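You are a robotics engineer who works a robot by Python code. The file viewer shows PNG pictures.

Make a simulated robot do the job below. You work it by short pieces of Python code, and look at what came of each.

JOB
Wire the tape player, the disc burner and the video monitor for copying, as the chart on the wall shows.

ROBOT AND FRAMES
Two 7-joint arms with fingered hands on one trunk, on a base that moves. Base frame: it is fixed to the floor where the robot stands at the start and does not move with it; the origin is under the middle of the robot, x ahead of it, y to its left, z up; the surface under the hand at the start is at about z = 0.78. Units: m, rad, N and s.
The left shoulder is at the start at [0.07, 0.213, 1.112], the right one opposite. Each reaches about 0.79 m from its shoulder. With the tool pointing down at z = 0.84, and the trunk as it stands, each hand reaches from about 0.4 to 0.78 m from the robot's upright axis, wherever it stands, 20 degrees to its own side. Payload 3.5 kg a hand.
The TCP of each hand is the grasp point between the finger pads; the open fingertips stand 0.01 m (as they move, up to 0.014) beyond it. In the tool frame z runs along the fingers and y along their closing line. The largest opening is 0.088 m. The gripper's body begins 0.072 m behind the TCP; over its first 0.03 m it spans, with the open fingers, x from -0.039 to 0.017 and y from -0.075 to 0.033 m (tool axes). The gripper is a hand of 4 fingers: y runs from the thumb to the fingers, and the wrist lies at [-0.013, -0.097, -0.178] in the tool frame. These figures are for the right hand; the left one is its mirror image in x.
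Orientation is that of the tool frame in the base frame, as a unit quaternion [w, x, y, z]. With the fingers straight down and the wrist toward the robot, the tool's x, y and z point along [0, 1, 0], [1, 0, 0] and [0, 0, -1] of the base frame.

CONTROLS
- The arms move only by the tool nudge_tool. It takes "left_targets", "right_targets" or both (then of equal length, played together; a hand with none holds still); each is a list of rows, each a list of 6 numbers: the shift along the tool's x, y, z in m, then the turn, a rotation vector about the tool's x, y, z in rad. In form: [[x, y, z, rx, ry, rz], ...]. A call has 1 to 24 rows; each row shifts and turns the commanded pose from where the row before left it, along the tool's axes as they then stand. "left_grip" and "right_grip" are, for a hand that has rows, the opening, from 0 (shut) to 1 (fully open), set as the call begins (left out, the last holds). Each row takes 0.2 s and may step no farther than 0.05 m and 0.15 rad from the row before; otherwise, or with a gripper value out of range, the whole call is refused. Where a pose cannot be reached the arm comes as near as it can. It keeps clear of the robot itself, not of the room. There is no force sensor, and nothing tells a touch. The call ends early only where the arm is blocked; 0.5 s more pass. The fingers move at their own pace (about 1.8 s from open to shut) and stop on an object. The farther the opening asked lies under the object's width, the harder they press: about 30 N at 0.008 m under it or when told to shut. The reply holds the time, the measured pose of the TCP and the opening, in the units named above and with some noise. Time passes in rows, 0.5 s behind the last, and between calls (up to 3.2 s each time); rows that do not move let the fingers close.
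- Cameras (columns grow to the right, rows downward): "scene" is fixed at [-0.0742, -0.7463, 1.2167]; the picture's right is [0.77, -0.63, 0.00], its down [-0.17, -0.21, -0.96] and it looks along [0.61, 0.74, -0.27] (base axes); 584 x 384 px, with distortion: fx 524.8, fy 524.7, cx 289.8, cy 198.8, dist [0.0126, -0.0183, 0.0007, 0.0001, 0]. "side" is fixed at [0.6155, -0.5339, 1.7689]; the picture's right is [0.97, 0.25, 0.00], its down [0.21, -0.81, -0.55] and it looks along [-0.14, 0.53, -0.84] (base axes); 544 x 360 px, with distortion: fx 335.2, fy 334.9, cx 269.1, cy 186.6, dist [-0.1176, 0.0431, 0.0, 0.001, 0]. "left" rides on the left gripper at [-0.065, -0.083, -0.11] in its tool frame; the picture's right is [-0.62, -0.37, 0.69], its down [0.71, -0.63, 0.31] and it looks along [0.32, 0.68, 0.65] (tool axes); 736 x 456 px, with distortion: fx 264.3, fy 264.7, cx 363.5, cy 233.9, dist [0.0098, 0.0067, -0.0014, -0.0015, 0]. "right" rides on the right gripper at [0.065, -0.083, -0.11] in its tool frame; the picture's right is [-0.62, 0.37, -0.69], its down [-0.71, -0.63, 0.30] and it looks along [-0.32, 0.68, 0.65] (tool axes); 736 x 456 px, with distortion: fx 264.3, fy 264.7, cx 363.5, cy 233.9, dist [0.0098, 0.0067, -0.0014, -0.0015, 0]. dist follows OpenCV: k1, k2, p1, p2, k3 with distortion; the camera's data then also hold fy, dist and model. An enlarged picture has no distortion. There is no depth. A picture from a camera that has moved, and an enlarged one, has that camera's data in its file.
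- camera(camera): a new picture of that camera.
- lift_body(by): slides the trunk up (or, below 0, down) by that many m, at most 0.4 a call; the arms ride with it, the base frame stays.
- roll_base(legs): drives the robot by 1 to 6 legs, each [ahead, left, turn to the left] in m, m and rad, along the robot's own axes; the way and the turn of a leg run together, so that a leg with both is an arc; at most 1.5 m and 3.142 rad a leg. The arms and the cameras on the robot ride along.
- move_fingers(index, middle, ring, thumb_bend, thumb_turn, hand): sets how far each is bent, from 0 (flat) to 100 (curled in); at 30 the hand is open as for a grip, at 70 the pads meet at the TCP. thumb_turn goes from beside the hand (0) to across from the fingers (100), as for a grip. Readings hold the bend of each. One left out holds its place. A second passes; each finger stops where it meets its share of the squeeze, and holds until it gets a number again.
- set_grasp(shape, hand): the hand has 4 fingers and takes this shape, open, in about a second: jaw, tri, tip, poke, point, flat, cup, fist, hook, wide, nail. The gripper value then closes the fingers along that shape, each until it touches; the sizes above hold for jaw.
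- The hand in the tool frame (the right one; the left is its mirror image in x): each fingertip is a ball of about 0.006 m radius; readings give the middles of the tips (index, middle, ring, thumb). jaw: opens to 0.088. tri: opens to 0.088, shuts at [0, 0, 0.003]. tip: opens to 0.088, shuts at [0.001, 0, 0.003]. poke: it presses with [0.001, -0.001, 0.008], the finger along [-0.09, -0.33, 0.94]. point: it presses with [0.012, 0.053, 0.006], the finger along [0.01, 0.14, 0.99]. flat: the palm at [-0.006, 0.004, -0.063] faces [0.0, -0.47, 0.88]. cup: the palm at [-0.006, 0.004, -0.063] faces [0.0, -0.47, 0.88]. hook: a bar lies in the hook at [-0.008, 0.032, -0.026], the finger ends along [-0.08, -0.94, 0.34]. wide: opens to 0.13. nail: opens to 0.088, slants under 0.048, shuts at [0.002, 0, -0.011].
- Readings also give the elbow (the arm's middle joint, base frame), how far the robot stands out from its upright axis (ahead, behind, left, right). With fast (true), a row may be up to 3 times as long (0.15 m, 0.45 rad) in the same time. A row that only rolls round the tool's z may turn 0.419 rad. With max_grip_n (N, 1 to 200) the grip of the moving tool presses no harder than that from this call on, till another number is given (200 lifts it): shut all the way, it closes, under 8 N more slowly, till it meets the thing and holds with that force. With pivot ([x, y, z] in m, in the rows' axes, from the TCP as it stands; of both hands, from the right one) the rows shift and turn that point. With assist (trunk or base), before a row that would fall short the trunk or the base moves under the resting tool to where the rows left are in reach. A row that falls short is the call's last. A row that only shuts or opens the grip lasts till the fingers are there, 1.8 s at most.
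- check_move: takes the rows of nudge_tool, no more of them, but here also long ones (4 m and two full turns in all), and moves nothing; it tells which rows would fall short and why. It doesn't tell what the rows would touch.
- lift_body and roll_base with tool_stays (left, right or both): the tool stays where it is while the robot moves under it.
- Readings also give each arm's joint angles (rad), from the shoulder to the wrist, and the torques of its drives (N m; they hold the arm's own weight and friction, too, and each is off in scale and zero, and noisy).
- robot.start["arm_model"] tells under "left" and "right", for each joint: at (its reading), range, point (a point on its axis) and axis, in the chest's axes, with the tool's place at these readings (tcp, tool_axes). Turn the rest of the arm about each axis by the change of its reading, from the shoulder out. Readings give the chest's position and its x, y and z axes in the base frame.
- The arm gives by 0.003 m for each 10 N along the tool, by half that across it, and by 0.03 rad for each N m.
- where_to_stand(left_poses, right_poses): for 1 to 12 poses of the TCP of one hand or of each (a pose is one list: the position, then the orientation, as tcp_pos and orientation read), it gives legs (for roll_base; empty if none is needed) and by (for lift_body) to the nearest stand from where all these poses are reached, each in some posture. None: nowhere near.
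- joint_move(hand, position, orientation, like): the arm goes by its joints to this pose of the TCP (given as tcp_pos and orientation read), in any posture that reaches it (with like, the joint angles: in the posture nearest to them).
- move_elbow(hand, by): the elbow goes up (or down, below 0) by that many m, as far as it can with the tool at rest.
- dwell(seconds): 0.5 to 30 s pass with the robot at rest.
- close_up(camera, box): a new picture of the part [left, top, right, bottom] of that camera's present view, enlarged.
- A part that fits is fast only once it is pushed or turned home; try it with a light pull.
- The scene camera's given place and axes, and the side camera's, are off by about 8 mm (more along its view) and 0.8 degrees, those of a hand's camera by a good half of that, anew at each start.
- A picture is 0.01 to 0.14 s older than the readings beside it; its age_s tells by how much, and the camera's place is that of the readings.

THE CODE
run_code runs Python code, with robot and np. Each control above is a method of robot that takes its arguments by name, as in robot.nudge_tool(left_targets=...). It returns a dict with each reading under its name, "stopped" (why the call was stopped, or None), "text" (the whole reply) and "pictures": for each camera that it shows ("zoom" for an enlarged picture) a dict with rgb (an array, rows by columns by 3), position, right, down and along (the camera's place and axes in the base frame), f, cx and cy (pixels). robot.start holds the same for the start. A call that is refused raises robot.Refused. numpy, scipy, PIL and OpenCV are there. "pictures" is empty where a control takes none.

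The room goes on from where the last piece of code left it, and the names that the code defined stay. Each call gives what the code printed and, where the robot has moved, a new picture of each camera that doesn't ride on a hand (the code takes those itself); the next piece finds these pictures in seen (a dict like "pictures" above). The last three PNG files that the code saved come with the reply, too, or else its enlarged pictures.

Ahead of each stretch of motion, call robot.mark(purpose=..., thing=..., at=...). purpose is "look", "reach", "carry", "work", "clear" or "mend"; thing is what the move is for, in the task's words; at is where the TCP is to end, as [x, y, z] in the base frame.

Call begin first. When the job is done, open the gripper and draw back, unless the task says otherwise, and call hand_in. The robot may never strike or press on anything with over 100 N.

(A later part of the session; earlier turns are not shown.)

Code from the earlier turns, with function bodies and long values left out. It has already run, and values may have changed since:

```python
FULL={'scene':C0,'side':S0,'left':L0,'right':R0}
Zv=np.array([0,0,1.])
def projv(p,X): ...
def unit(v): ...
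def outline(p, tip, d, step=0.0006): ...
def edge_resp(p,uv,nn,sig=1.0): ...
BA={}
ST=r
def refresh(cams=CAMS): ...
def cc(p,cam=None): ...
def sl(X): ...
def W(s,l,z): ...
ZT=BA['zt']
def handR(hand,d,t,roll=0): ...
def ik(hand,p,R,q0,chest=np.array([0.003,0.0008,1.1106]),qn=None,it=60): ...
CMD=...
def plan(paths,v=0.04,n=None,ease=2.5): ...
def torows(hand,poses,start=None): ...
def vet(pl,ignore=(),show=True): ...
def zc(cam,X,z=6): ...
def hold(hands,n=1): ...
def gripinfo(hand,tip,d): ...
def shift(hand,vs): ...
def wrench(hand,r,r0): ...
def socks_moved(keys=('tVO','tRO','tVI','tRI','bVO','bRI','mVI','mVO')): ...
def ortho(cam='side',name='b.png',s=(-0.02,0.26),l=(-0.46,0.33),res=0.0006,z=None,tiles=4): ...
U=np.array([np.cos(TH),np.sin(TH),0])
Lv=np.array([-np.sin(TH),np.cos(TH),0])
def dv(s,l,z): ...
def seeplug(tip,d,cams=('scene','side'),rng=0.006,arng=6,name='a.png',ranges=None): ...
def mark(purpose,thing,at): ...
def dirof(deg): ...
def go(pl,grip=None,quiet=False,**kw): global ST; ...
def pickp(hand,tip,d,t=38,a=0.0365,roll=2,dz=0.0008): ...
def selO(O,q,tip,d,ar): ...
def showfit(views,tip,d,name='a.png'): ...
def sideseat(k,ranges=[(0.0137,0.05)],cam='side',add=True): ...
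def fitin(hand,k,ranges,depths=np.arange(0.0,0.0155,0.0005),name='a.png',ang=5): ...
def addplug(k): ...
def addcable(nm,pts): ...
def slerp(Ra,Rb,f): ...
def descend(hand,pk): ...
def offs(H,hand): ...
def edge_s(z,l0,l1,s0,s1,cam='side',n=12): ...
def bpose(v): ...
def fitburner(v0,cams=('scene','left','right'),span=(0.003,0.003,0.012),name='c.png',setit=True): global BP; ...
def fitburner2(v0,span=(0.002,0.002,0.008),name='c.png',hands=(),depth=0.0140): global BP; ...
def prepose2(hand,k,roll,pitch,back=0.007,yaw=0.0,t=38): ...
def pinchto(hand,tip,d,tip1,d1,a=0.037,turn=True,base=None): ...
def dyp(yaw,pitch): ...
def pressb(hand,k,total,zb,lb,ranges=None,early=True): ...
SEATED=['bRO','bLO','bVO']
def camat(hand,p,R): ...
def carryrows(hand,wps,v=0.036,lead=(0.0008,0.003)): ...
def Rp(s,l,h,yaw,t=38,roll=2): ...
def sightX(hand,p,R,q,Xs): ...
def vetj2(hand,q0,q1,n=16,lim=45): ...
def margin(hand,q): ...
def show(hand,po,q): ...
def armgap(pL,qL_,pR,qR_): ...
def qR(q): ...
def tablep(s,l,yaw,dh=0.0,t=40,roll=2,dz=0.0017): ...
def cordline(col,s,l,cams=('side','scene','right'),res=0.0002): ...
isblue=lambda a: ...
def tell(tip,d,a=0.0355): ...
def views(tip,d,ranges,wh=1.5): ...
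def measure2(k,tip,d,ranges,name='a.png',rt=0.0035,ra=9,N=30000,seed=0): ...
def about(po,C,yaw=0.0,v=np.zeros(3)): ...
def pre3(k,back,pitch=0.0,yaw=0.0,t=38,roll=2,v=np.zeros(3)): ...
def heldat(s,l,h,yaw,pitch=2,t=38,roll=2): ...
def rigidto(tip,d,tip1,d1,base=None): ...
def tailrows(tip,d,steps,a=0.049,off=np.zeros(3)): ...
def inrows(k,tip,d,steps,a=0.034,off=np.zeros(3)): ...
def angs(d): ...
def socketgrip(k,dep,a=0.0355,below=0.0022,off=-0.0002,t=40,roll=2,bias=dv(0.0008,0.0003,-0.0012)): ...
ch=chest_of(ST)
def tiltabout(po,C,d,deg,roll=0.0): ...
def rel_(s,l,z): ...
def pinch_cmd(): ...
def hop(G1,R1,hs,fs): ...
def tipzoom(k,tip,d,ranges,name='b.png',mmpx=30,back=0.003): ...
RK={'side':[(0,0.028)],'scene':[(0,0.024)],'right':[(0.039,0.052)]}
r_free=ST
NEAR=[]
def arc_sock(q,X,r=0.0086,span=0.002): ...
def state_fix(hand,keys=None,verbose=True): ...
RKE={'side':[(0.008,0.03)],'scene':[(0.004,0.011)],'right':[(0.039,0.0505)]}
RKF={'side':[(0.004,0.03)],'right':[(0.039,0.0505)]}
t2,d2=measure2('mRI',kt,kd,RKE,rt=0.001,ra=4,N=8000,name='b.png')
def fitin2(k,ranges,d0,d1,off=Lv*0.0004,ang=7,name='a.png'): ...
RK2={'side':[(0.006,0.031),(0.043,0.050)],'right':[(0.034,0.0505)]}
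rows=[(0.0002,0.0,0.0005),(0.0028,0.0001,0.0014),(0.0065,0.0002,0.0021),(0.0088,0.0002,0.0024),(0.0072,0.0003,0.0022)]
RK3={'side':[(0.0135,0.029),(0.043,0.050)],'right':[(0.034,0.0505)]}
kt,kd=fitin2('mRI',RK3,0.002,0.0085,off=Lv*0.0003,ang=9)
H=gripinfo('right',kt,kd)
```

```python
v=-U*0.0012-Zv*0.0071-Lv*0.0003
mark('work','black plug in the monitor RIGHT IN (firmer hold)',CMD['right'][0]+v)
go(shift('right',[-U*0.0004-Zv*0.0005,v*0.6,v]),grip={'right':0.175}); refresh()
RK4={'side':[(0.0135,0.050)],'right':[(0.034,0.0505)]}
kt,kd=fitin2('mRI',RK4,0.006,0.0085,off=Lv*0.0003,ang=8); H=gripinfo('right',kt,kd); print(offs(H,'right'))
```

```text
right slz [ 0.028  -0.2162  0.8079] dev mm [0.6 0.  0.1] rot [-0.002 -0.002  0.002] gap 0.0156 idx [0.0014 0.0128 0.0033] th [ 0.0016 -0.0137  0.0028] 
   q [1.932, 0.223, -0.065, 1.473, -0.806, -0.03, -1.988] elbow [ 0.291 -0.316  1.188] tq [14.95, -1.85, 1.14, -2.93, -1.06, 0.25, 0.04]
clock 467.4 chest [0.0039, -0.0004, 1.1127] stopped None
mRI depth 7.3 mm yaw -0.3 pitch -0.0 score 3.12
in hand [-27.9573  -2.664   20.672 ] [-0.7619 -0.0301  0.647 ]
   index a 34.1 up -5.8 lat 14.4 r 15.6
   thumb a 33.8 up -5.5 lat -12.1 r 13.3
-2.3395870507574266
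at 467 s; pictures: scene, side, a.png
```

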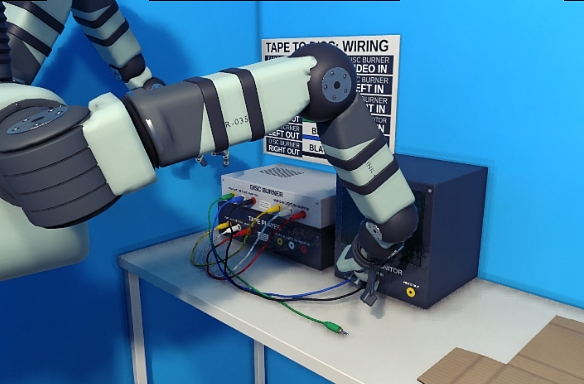

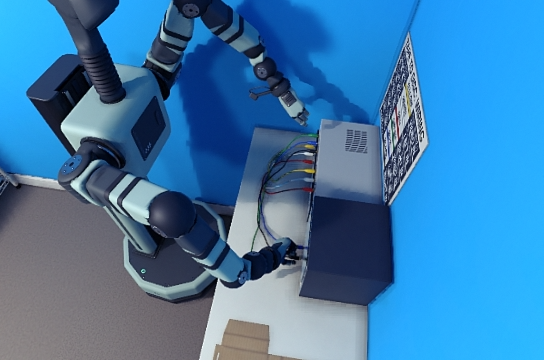

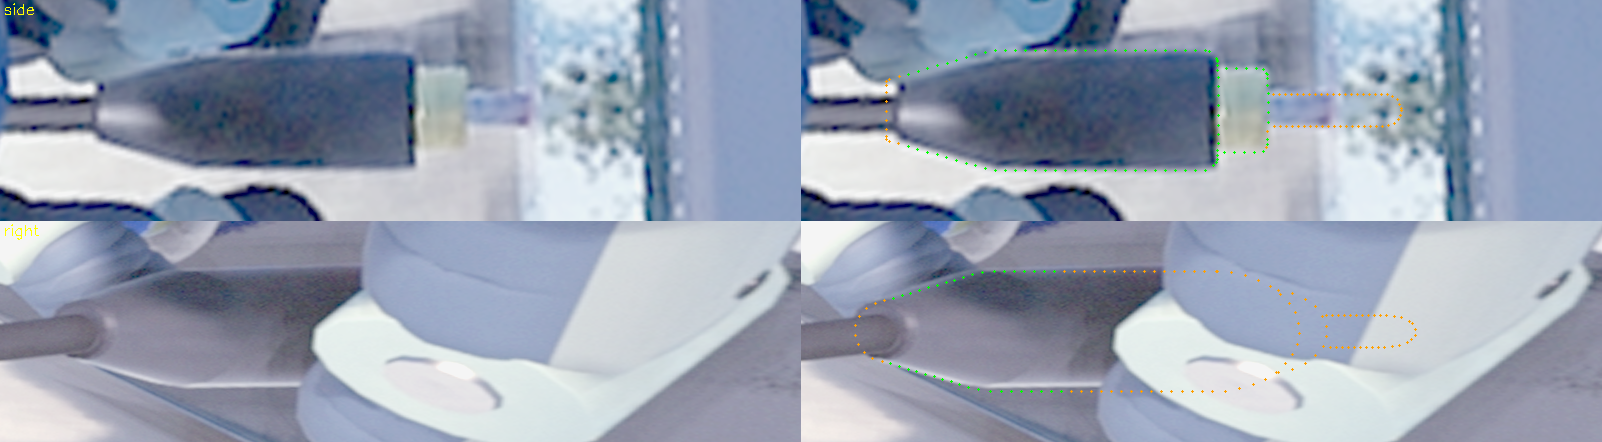

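```python
v=-U*0.0014+Zv*0.0026-Lv*0.0006
go(shift('right',[v]),quiet=True)
go(hold(['right'],2),grip={'right':0},max_grip_n=7); refresh()
kt,kd=fitin2('mRI',RK3,0.006,0.0085,off=Lv*0.0003,ang=8); H=gripinfo('right',kt,kd); print(offs(H,'right'))
```

```text
right slz [ 0.0299 -0.2169  0.8117] dev mm [ 1.1 -0.1  1.3] rot [-0.002 -0.002  0.002] gap 0.0086 idx [0.0013 0.009  0.0039] th [ 0.0001 -0.0114  0.0019] 
   q [1.944, 0.223, -0.068, 1.489, -0.808, -0.028, -1.991] elbow [ 0.288 -0.318  1.19 ] tq [14.76, -1.02, 0.68, -3.04, -0.81, 0.18, 0.01]
clock 469.5 chest [0.0038, -0.0002, 1.1127] stopped None
mRI depth 7.2 mm yaw 3.2 pitch 0.4 score 2.89
in hand [-27.1395  -1.7004  24.3007] [-0.7675  0.0281  0.6404]
   index a 34.6 up -2.6 lat 11.7 r 12.0
   thumb a 35.5 up -0.3 lat -8.7 r 8.7
1.2707689928996846
at 470 s; pictures: scene, side, a.png
```

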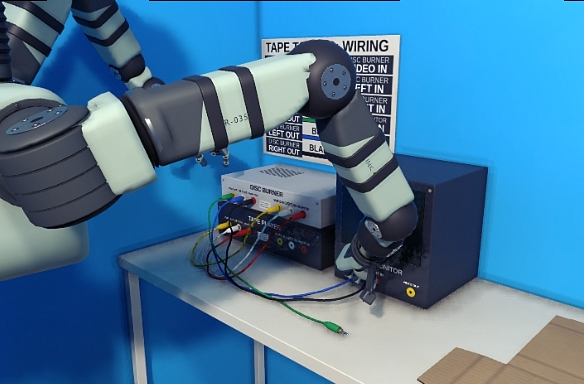

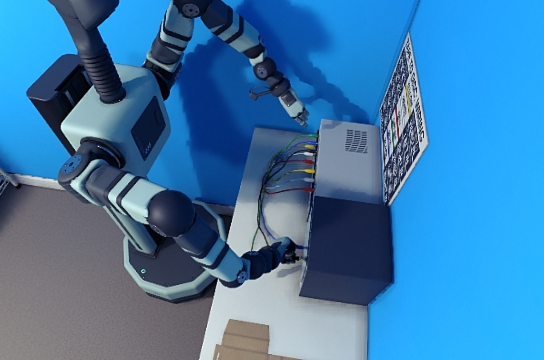

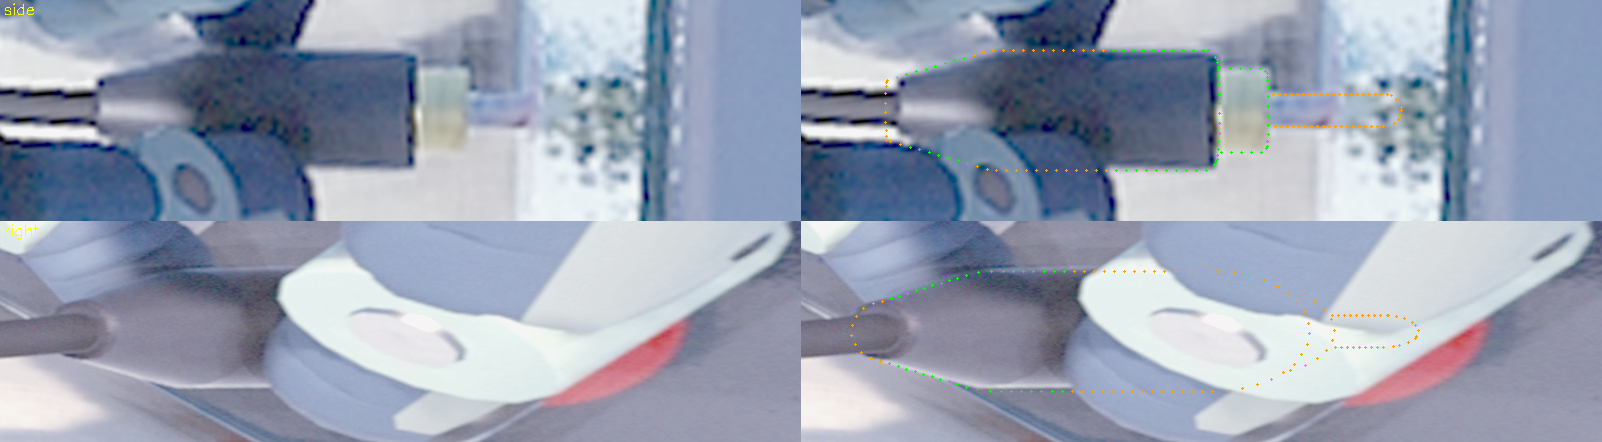

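```python
mark('mend','black plug in the monitor RIGHT IN (pinch too shallow)',CMD['right'][0]-Zv*0.0015)
v=-U*0.0006-Zv*0.0015+Lv*0.0011
go(shift('right',[v*0.3,v]),grip={'right':0.155},quiet=True); refresh()
kt,kd=fitin2('mRI',RK4,0.006,0.0085,off=Lv*0.0003,ang=8); H=gripinfo('right',kt,kd); print(offs(H,'right'))
```

```text
mRI depth 7.3 mm yaw -0.0 pitch 0.9 score 2.81
in hand [-29.293   -2.4796  23.7316] [-0.7716 -0.0259  0.6356]
   index a 36.3 up -4.2 lat 13.1 r 13.8
   thumb a 35.7 up -2.7 lat -11.0 r 11.4
-0.30553476841659044
at 471 s; pictures: scene, side, a.png
```

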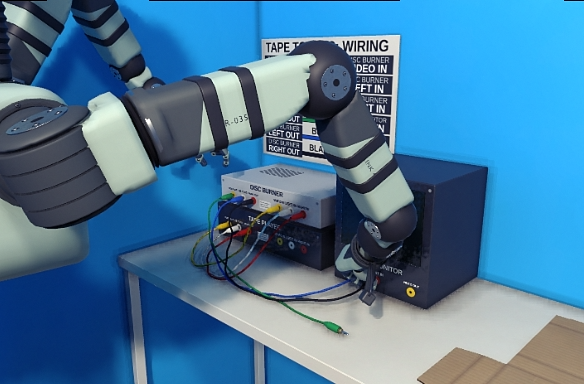

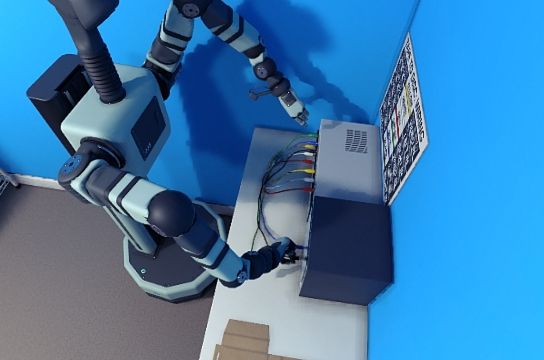

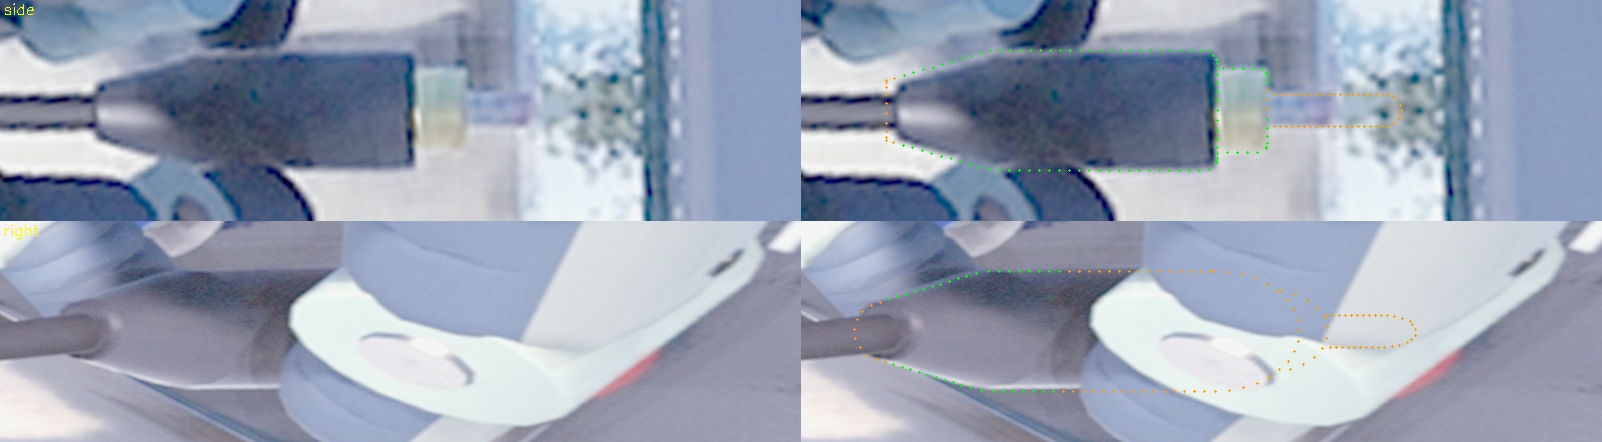

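```python
mark('work','black plug into the monitor RIGHT IN',CMD['right'][0]+U*0.013)
v=U*0.003+Zv*0.0003-Lv*0.0001
go(shift('right',[v*0.0,v*0.5,v]),grip={'right':0},max_grip_n=30)
print('force',wrench('right',ST,r_free)); refresh()
kt,kd=fitin2('mRI',RK3,0.006,0.009,off=Lv*0.0003,ang=8); H=gripinfo('right',kt,kd); print(offs(H,'right'))
```

```text
right slz [ 0.0293 -0.2166  0.8083] dev mm [ 2.9 -0.9 -0.9] rot [-0.002  0.     0.002] gap 0.0033 idx [0.0006 0.0082 0.0044] th [ 0.0004 -0.0087  0.0018] 
   q [1.937, 0.222, -0.066, 1.48, -0.806, -0.03, -1.988] elbow [ 0.289 -0.316  1.188] tq [15.36, -1.69, 1.37, -4.51, -1.11, 0.74, -0.09]
clock 472.3 chest [0.0033, -0.0004, 1.1127] stopped None
force [ 2.   0.6 -1.4]
mRI depth 7.3 mm yaw 0.2 pitch 1.4 score 2.84
in hand [-29.2725  -1.3991  22.6881] [-0.7789 -0.0246  0.6267]
   index a 35.0 up -4.5 lat 8.7 r 9.8
   thumb a 36.0 up -2.3 lat -8.2 r 8.5
-0.6739436444725619
at 472 s; pictures: scene, side, a.png
```

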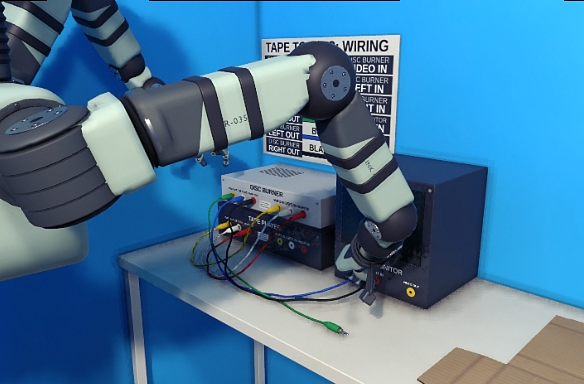

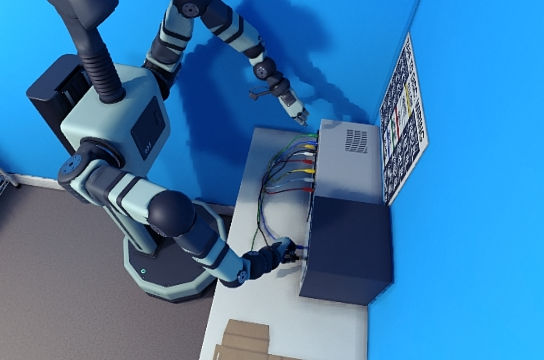

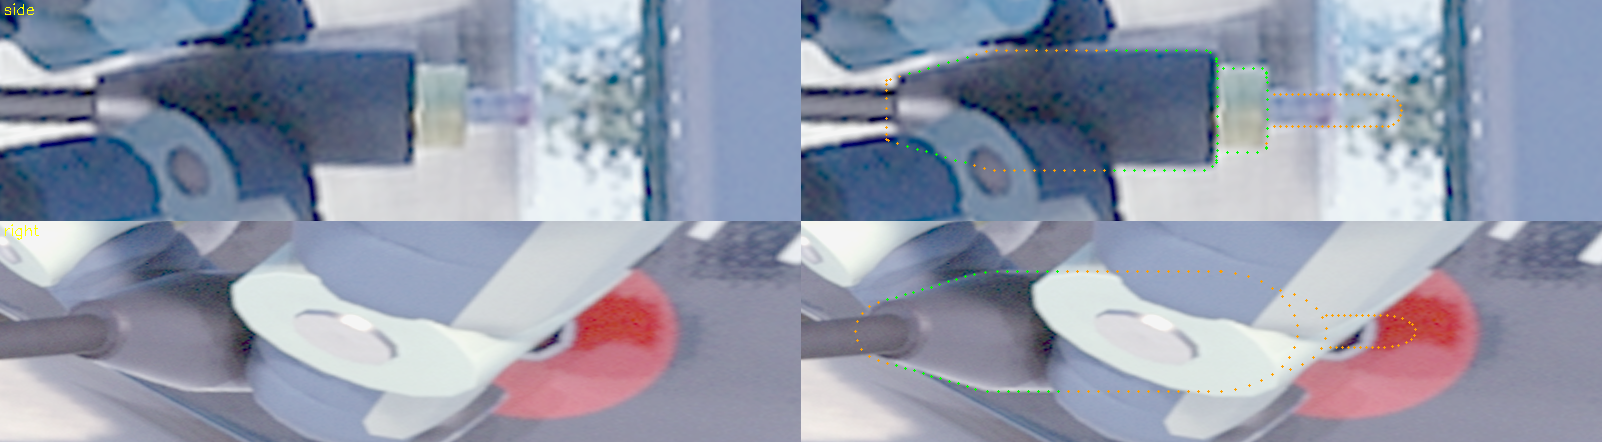

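```python
fr=(0.12,0.42,0.78,1.0)
go(shift('right',[U*0.012*f+(Zv*0.0015-Lv*0.0014)*min(1,f*2) for f in fr])); print('force',wrench('right',ST,r_free)); refresh()
kt,kd=fitin2('mRI',RK3,0.010,0.0148,off=Lv*0.0003,ang=6); H=gripinfo('right',kt,kd); print(offs(H,'right')); socks_moved(('mVI','mVO'))
```

```text
right slz [ 0.0203 -0.2155  0.8109] dev mm [5.9 1.7 0.2] rot [-0.003  0.006  0.008] gap 0.0033 idx [0.0006 0.0082 0.0044] th [ 0.0024 -0.0093  0.0015] 
   q [1.92, 0.222, -0.056, 1.421, -0.803, -0.068, -1.953] elbow [ 0.288 -0.315  1.184] tq [18.83, -0.27, 1.49, -7.56, -0.39, 2.55, -0.33]
clock 473.4 chest [0.0028, 0.0006, 1.1116] stopped None
force [11.4  3.1 -1.3]
mRI depth 13.5 mm yaw 0.1 pitch -1.5 score 2.77
in hand [-26.2383  -2.511   23.0098] [-0.7523 -0.0305  0.6581]
   index a 32.8 up -3.7 lat 9.7 r 10.4
   thumb a 35.5 up -2.7 lat -7.9 r 8.3
0.04326523664787904
sockets seen off (l,z) mm {'mVO': [-0.1, -0.0]}
at 473 s; pictures: scene, side, a.png
```

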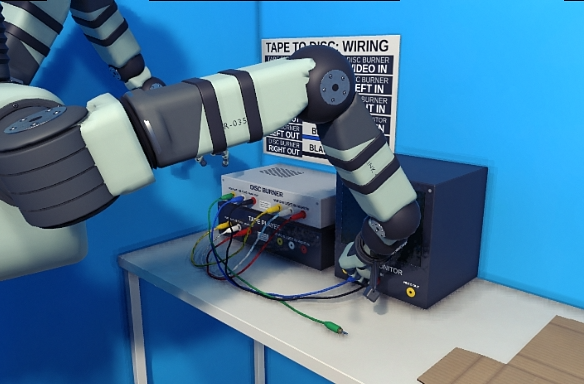

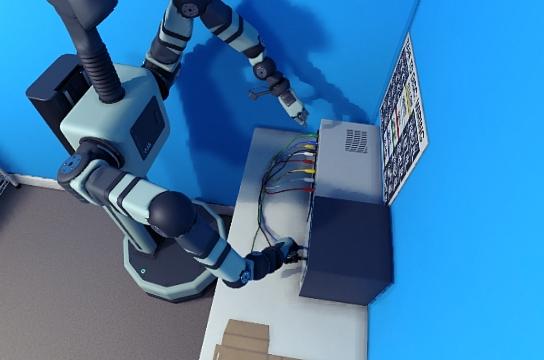

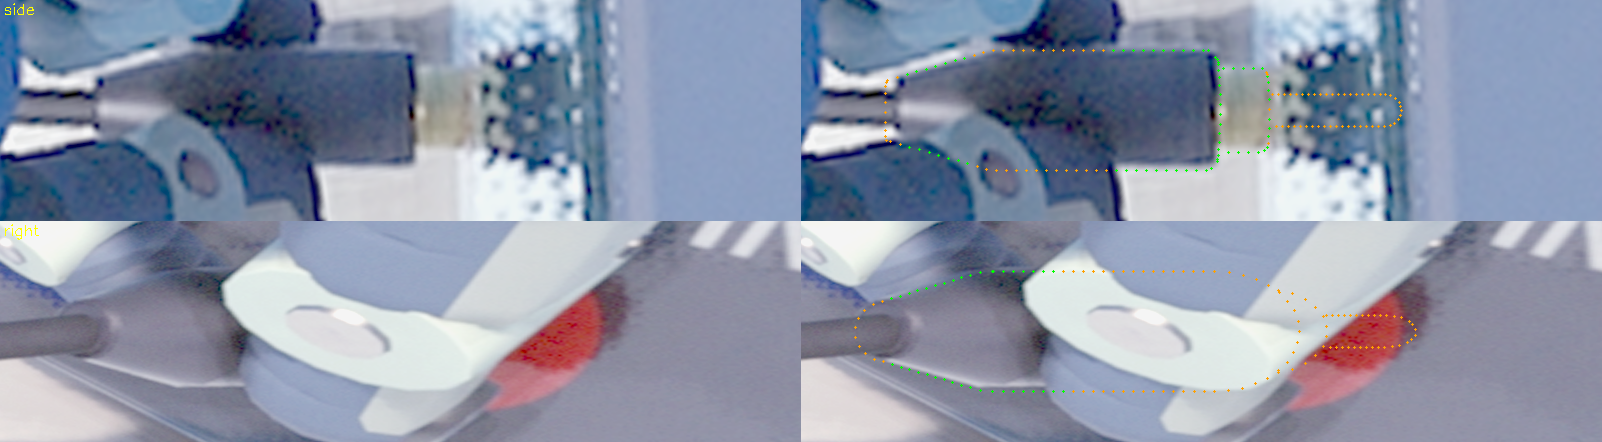

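```python
mark('work','black plug in the monitor RIGHT IN: press home, light pull',CMD['right'][0]-U*0.0095)
v1=U*0.0016-Zv*0.0004; v2=-U*0.0095+Lv*0.0012-Zv*0.0012
go(shift('right',[v1,v1,v1+(v2-v1)*0.45,v1+(v2-v1)*0.85,v2]))
print('force',wrench('right',ST,r_free)); refresh()
kt,kd=fitin2('mRI',RK3,0.010,0.0148,off=Lv*0.0003,ang=6); H=gripinfo('right',kt,kd); print(offs(H,'right')); socks_moved(('mVI','mVO'))
sideseat('mRI',ranges=[(0.0137,0.029)])
ortho('side','b.png',s=(-0.02,0.25),l=(-0.36,0.06),res=0.0003)
ortho('scene','c.png',s=(-0.02,0.25),l=(-0.36,0.06),res=0.0003)
```

```text
right slz [ 0.0233 -0.2162  0.809 ] dev mm [-0.6 -0.2 -0.5] rot [-0.002 -0.002  0.002] gap 0.0032 idx [0.0006 0.0082 0.0044] th [ 0.0004 -0.0086  0.0022] 
   q [1.932, 0.22, -0.063, 1.457, -0.808, -0.037, -1.977] elbow [ 0.285 -0.313  1.188] tq [14.38, -1.09, 0.21, -1.65, -0.92, -0.26, 0.08]
clock 474.7 chest [0.0043, 0.0, 1.1123] stopped None
force [-5.4  2.4 -2.7]
mRI depth 13.7 mm yaw 1.1 pitch -2.0 score 2.91
in hand [-27.859   -1.8847  24.55  ] [-0.7387 -0.0078  0.674 ]
   index a 34.7 up -4.3 lat 9.8 r 10.7
   thumb a 35.9 up -2.5 lat -7.0 r 7.4
-0.6417549616476899
sockets seen off (l,z) mm {'mVO': [-0.1, -0.0]}
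mRI side axial 0.00 lateral -0.25 mm, angle 0.6, score 4.22
at 475 s; pictures: scene, side, a.png, b.png, c.png
```

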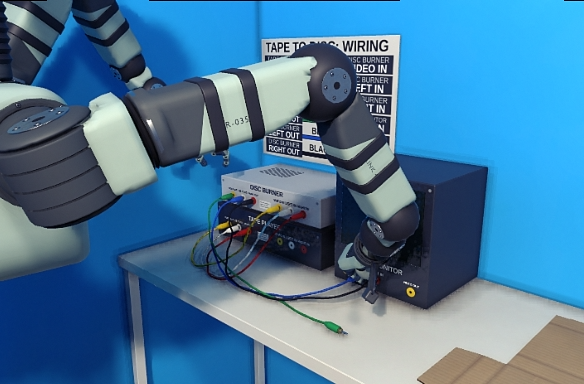

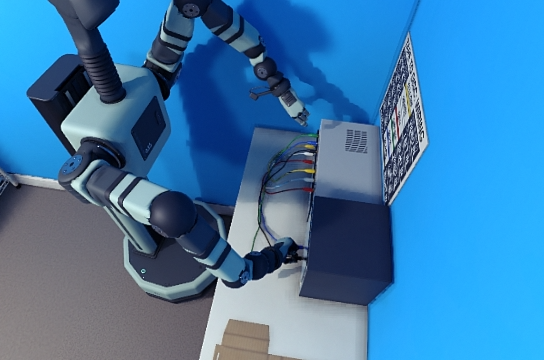

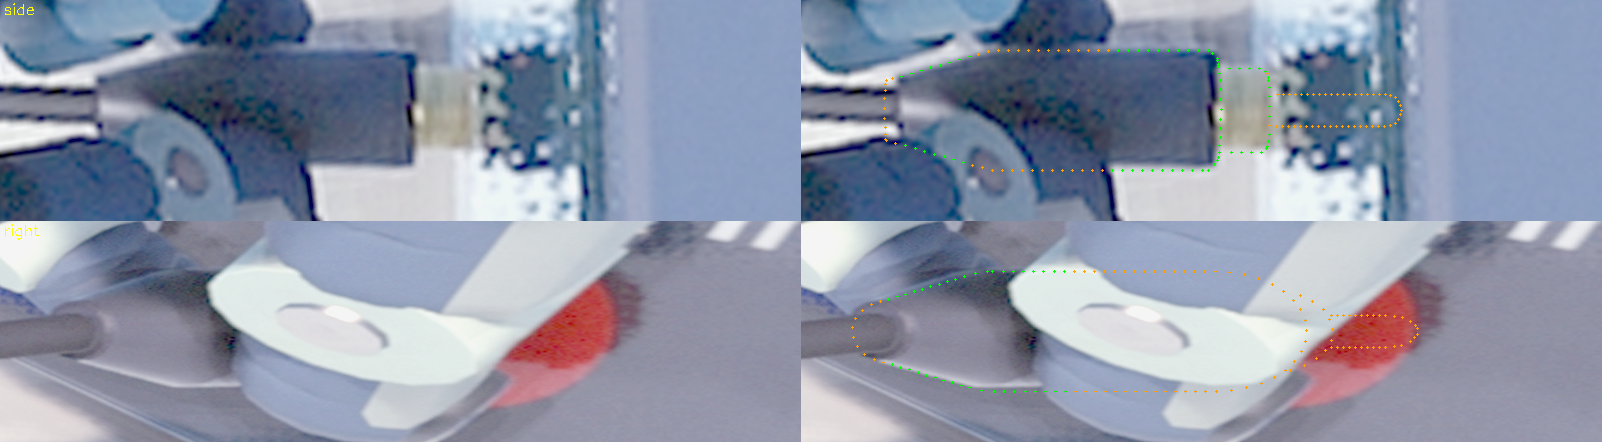

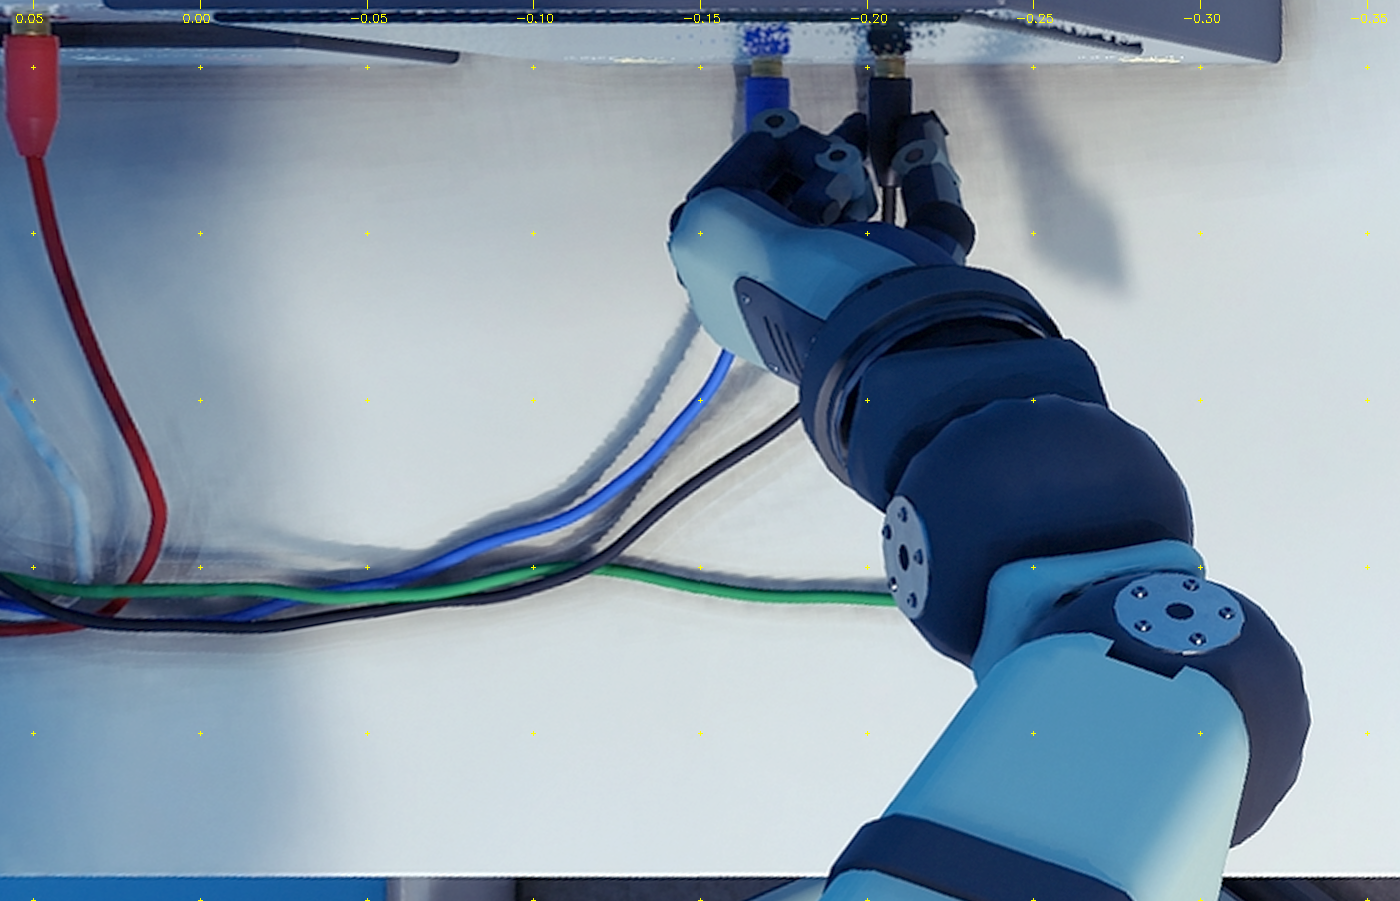

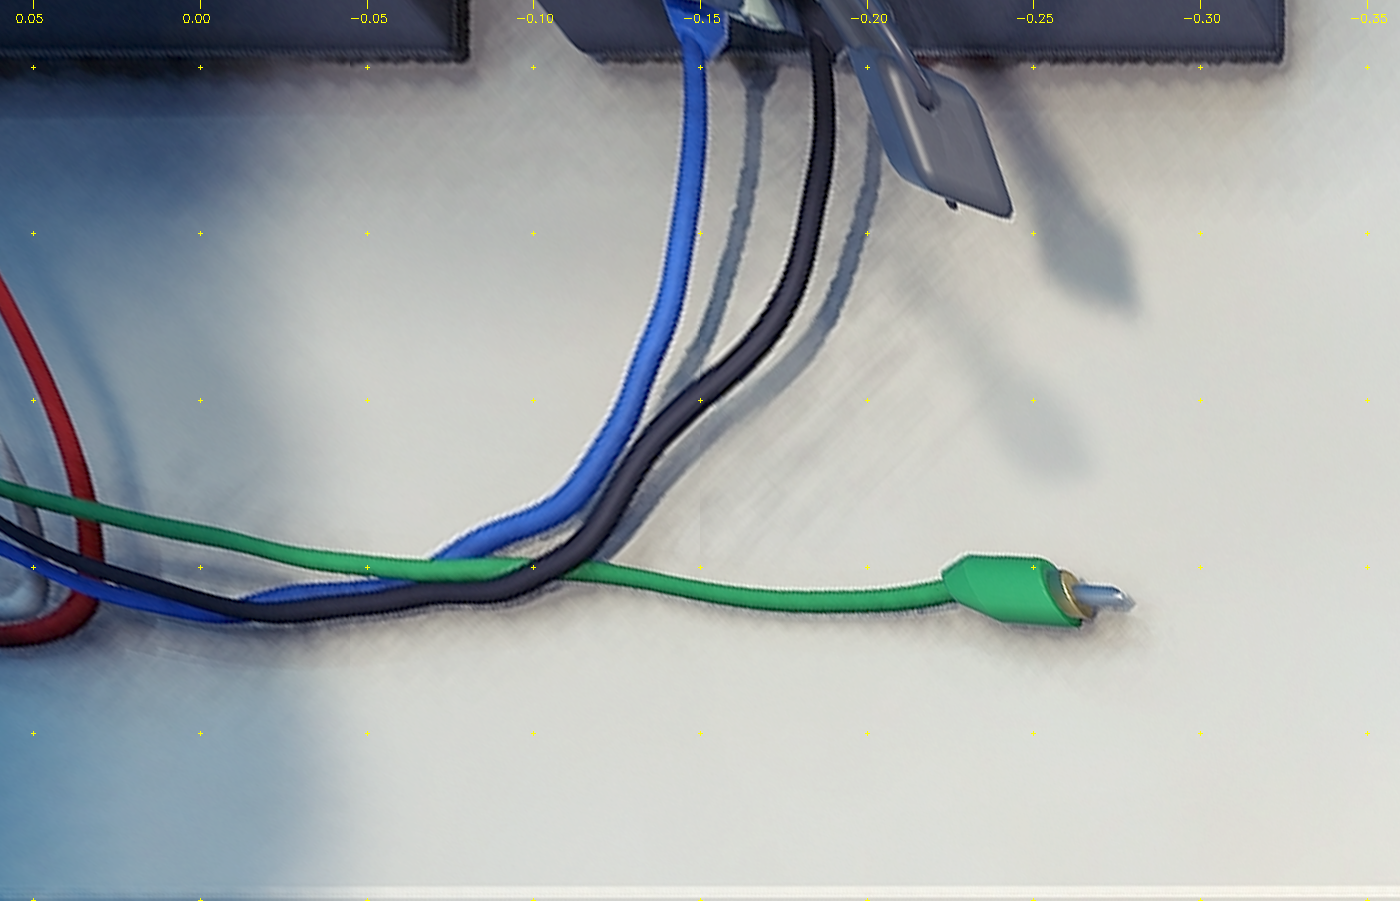

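```python
SEATED.append('mRI'); addplug('mRI')
addcable('blue',[(0.037,-0.181,0.028),(0.06,-0.179,0.026),(0.09,-0.166,0.018),(0.118,-0.14,0.010),(0.137,-0.107,0.005),(0.155,-0.05,0.003)])
addcable('black',[(0.037,-0.217,0.028),(0.06,-0.215,0.027),(0.09,-0.2,0.021),(0.118,-0.165,0.015),(0.15,-0.12,0.008),(0.162,-0.07,0.003)])
gt,gd=seeplug(W(0.163,-0.279,ZT),dirof(-96),cams=('scene',),rng=0.005,arng=8,name='a.png')
pk=pickp('right',gt,gd,t=40,a=0.034,roll=0.7,dz=0.0013); pk=(pk[0]+dv(0.0004,-0.0008,0),pk[1])
p0,R0=CMD['right']
lead=[(p0+U*0.001-Lv*0.0003,R0),(p0+U*0.001-Lv*0.0005+Zv*0.004,R0),(p0+Zv*0.014-U*0.002-Lv*0.0005,R0)]
keep=CMD['right']; CMD['right']=list(lead[-1])
vias=[Rp(0.05,-0.224,0.056,-14,t=40),Rp(0.112,-0.24,0.056,-56,t=40)]
pl=plan({'right':vias+[(pk[0]+Zv*0.031+U*0.005,slerp(pk[1],R0,0.04)),(pk[0]+Zv*0.018,pk[1])]},v=0.042); CMD['right']=keep
pl['right']=lead+pl['right']; vet(pl)
q=np.array(ST['right_joint angles'])
for po in pl['right']:
    q,e=ik('right',*po,q,ch); print(((sl(po[0])-[0,0,ZT])*1000).round(0),end=' '); show('right',po,q)
show('right',pk,ik('right',*pk,q,ch)[0])
print(np.linalg.norm(np.array(torows('right',pl['right']))[:,3:],axis=1).max())
```

```text
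plug tip [ 0.1632 -0.2804  0.7868] yaw -93.4 moved [ 1.4 -1.2  2.6] score 4.81
right 19 rows; ikerr 0.0001 q [ 2.04 -0.31  0.42  1.99  1.08  0.33  0.28] {'monitor': (13, 1, 0), 'table': (20, 0, 18), 'mLI': (3, 2, 0), 'blue': (7, 2, 0), 'mRI': (3, 1, 0), 'black': (14, 12, 0)} | ['every row is in reach']
[  23. -216.   29.]   q [ 1.92  0.22 -0.06  1.44 -0.81 -0.05 -1.97] marg 0.63 elbow [ 0.286 -0.316  1.183] {'monitor': (13, 1), 'table': (22, 0), 'mLI': (3, 2), 'blue': (7, 2), 'mRI': (3, 1), 'black': (14, 12)}
[  23. -216.   33.]   q [ 1.93  0.22 -0.06  1.44 -0.81 -0.05 -1.96] marg 0.63 elbow [ 0.286 -0.316  1.187] {'monitor': (13, 1), 'mLI': (5, 2), 'blue': (9, 2), 'mRI': (3, 1), 'black': (16, 1)}
[  26. -216.   43.]   q [ 1.96  0.22 -0.07  1.48 -0.81 -0.05 -1.97] marg 0.63 elbow [ 0.289 -0.316  1.197] {'monitor': (16, 1), 'mLI': (10, 0), 'blue': (16, 2), 'mRI': (7, 1), 'black': (16, 0)}
[  29. -217.   45.]   q [ 1.99  0.22 -0.07  1.52 -0.79 -0.02 -1.96] marg 0.62 elbow [ 0.291 -0.314  1.203] {'monitor': (19, 9), 'mLI': (12, 0), 'blue': (18, 2), 'mRI': (9, 0), 'black': (15, 0)}
[  38. -219.   52.]   q [ 2.05  0.21 -0.08  1.64 -0.74  0.09 -1.93] marg 0.61 elbow [ 0.296 -0.31   1.221] {'mLI': (19, 0), 'blue': (23, 0), 'mRI': (13, 0), 'black': (16, 0)}
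[  49. -222.   59.]   q [ 2.12  0.19 -0.07  1.77 -0.66  0.22 -1.88] marg 0.59 elbow [ 0.302 -0.304  1.238] {'mRI': (20, 0), 'black': (20, 0)}
[  60. -224.   59.]   q [ 2.15  0.17 -0.05  1.86 -0.59  0.35 -1.81] marg 0.57 elbow [ 0.305 -0.298  1.248] {'mRI': (23, 0), 'black': (20, 0)}
[  70. -227.   59.]   q [ 2.18  0.15 -0.03  1.94 -0.5   0.47 -1.71] marg 0.55 elbow [ 0.307 -0.291  1.256] {'black': (20, 0)}
[  80. -229.   59.]   q [ 2.2   0.12  0.01  2.01 -0.38  0.58 -1.57] marg 0.5 elbow [ 0.309 -0.281  1.263] {'black': (21, 0)}
[  90. -232.   59.]   q [ 2.22  0.08  0.06  2.06 -0.22  0.68 -1.38] marg 0.45 elbow [ 0.309 -0.268  1.269] {'black': (23, 0)}
[  99. -234.   59.]   q [ 2.24  0.03  0.12  2.1  -0.01  0.74 -1.14] marg 0.41 elbow [ 0.309 -0.252  1.272] {}
[ 108. -236.   59.]   q [ 2.24 -0.02  0.2   2.13  0.24  0.76 -0.86] marg 0.39 elbow [ 0.308 -0.235  1.273] {}
[ 117. -238.   59.]   q [ 2.23 -0.07  0.27  2.13  0.48  0.74 -0.58] marg 0.33 elbow [ 0.305 -0.216  1.27 ] {}
[ 126. -240.   57.]   q [ 2.21 -0.13  0.33  2.13  0.68  0.69 -0.33] marg 0.27 elbow [ 0.302 -0.198  1.264] {}
[ 135. -242.   54.]   q [ 2.18 -0.18  0.37  2.12  0.83  0.61 -0.12] marg 0.22 elbow [ 0.299 -0.182  1.255] {}
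[ 143. -244.   50.]   q [ 2.14 -0.23  0.4   2.09  0.94  0.52  0.04] marg 0.17 elbow [ 0.296 -0.168  1.245] {}
[ 152. -245.   43.]   q [ 2.11 -0.27  0.42  2.05  1.02  0.43  0.17] marg 0.14 elbow [ 0.293 -0.158  1.234] {}
[ 159. -245.   33.]   q [ 2.06 -0.29  0.43  2.01  1.07  0.35  0.25] marg 0.11 elbow [ 0.289 -0.151  1.222] {}
[ 161. -245.   27.]   q [ 2.04 -0.3   0.42  1.99  1.08  0.33  0.28] marg 0.1 elbow [ 0.287 -0.148  1.215] {'table': (20, 0)}
  q [ 1.98 -0.32  0.4   1.95  1.08  0.35  0.29] marg 0.08 elbow [ 0.282 -0.145  1.198] {'table': (2, 0)}
0.11780624163403121
at 475 s; pictures: scene, side, a.png
```

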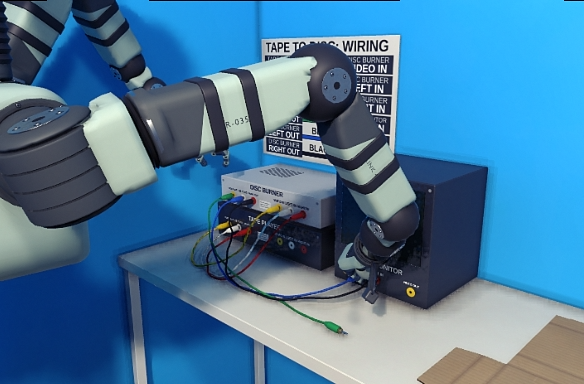

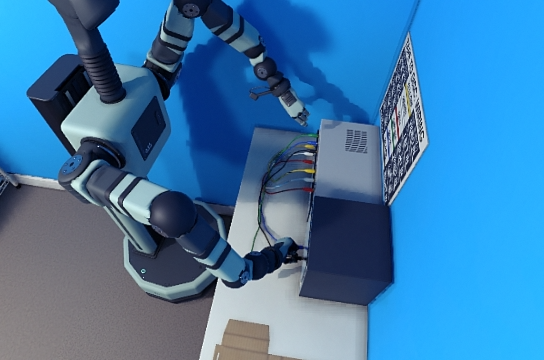

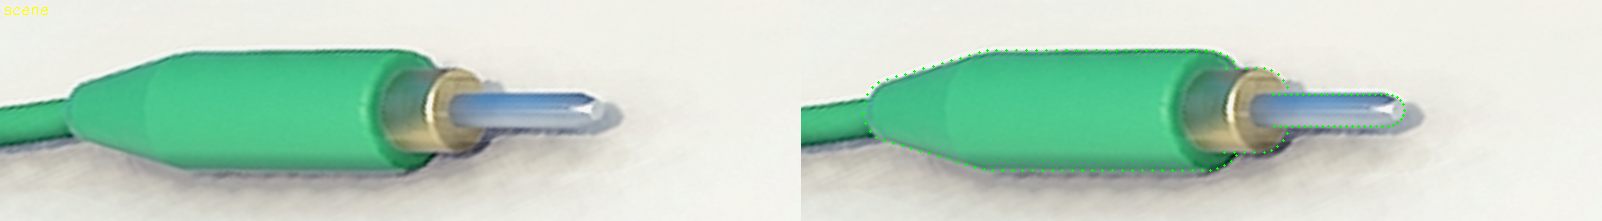

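```python
mark('clear','black plug',lead[-1][0])
go({'right':pl['right'][:3]},grip={'right':0.2},quiet=True)
mark('reach','free plug of the green cable',pk[0])
go({'right':pl['right'][3:]})
NEAR[:]=[]; refresh(); r_free=ST
sideseat('mLI'); sideseat('mRI')
gt,gd=measure2(None,gt,gd,{'side':[(0,0.026)],'scene':[(0,0.03)],'right':[(0.02,0.052)]},rt=0.002,ra=5,N=15000); gripinfo('right',gt,gd)
```

```text
right slz [ 0.1612 -0.2453  0.8095] dev mm [ 0.1 -0.1  2.2] rot [-0.003 -0.    -0.   ] gap 0.0169 idx [-0.0002  0.0141  0.0041] th [ 0.0007 -0.0154  0.0034] 
   q [2.002, -0.218, 0.508, 1.984, 1.199, 0.368, 0.25] elbow [ 0.283 -0.172  1.211] tq [11.83, 1.06, 1.11, -0.97, 0.93, 0.15, -0.02]
clock 479.5 chest [0.0029, -0.0003, 1.1123] stopped None
mLI side axial 0.15 lateral -0.30 mm, angle -0.2, score 5.52
mRI side axial 0.15 lateral -0.25 mm, angle -0.0, score 4.84
fit [('side', 217, 220, 0.19), ('scene', 241, 246, 0.07), ('right', 179, 189, 0.08)] sd [0.03 0.04 0.03 0.04 0.04]
tip [ 0.1627 -0.2799  0.0057] yaw -92.4 pitch -0.8 pinch [ 0.1612 -0.2444  0.0063]
in hand [-12.8776   1.7699  38.6564] [-0.7557  0.0186  0.6546]
   index a 32.0 up 17.8 lat 12.9 r 22.0
   thumb a 33.7 up 17.8 lat -16.5 r 24.3
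at 479 s; pictures: scene, side, a.png
```

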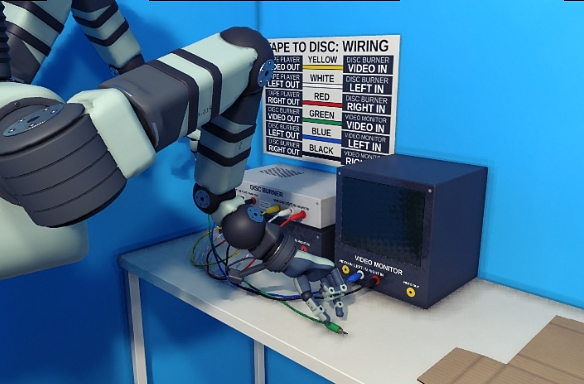

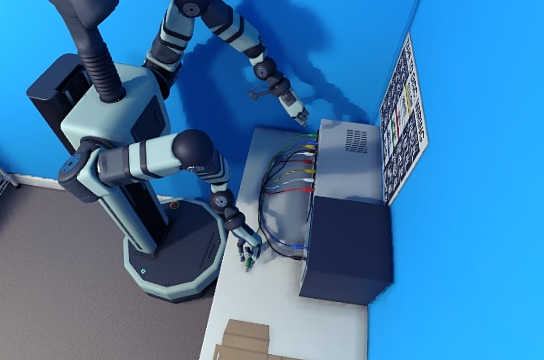

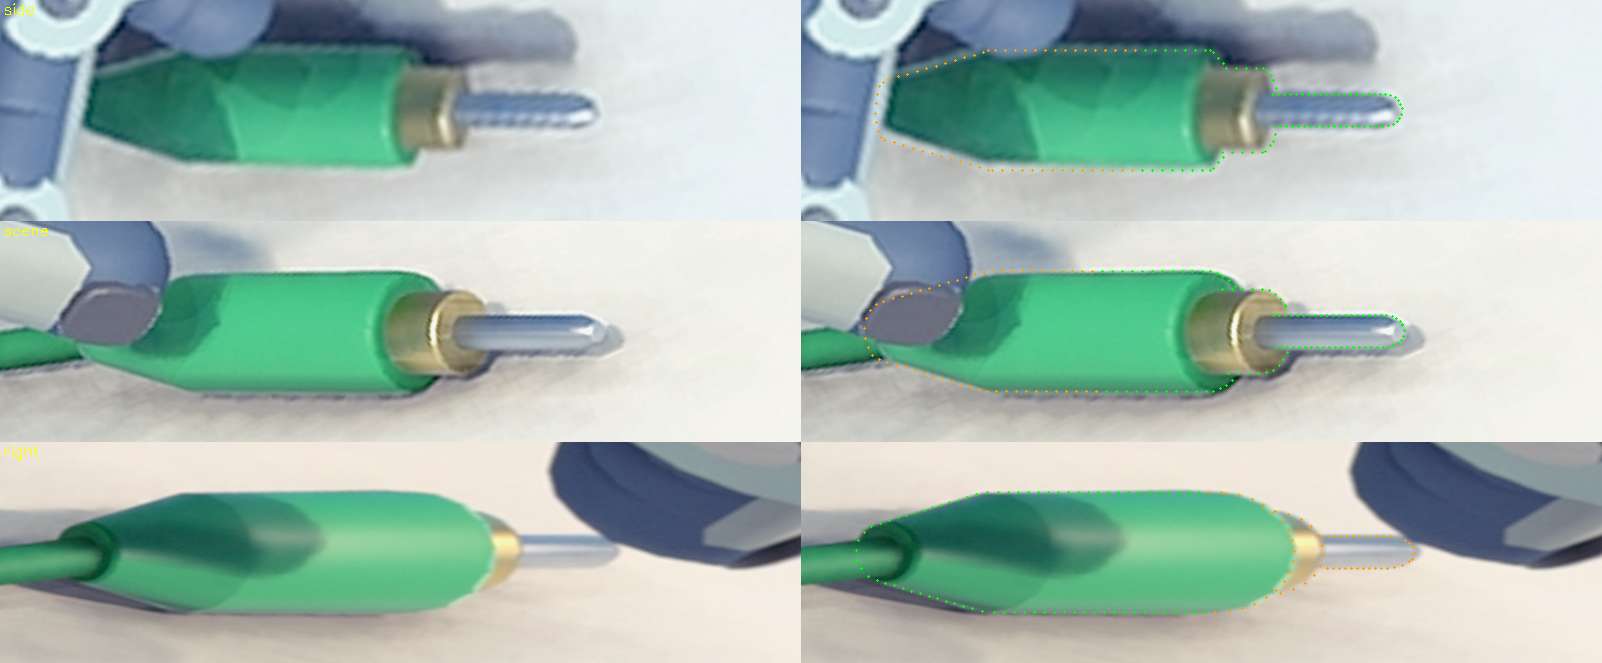

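```python
p0,R0=CMD['right']; lat=unit(np.cross(Zv,gd))
R1=handR('right',dirof(-92.5),40,0.7); G=p0+R0@np.array([0,0,0.0027])+lat*0.0019-dirof(-92.5)*0.0024-Zv*0.0192
pk=(G-R1@np.array([0,0,0.0027]),R1)
go(descend('right',pk),grip={'right':0.165}); print(wrench('right',ST,r_free)); refresh()
gt,gd=measure2(None,gt,gd,RK,rt=0.002,ra=5,N=15000); H=gripinfo('right',gt,gd); print(offs(H,'right'))
```

```text
right slz [ 0.1603 -0.243   0.7894] dev mm [ 1.2 -0.1  1.3] rot [-0.006  0.003 -0.002] gap 0.0134 idx [-0.0003  0.0123  0.003 ] th [-0.0006 -0.0142  0.0029] 
   q [1.941, -0.239, 0.476, 1.937, 1.187, 0.398, 0.246] elbow [ 0.278 -0.166  1.193] tq [11.4, 1.6, 0.33, -1.31, 0.7, 0.25, -0.01]
clock 481.0 chest [0.0029, -0.0002, 1.1123] stopped None
[2.6 2.2 4.1]
fit [('side', 226, 231, 0.16), ('scene', 213, 217, 0.08), ('right', 84, 94, 0.07)] sd [0.03 0.04 0.03 0.05 0.03]
tip [ 0.1628 -0.2799  0.0057] yaw -92.7 pitch -0.8 pinch [ 0.1611 -0.2445  0.0062]
in hand [-26.5711  -1.4899  24.806 ] [-0.7544 -0.0034  0.6564]
   index a 34.2 up -0.8 lat 13.7 r 13.7
   thumb a 33.9 up -0.5 lat -12.8 r 12.8
1.273214288058034
at 481 s; pictures: scene, side, a.png
```

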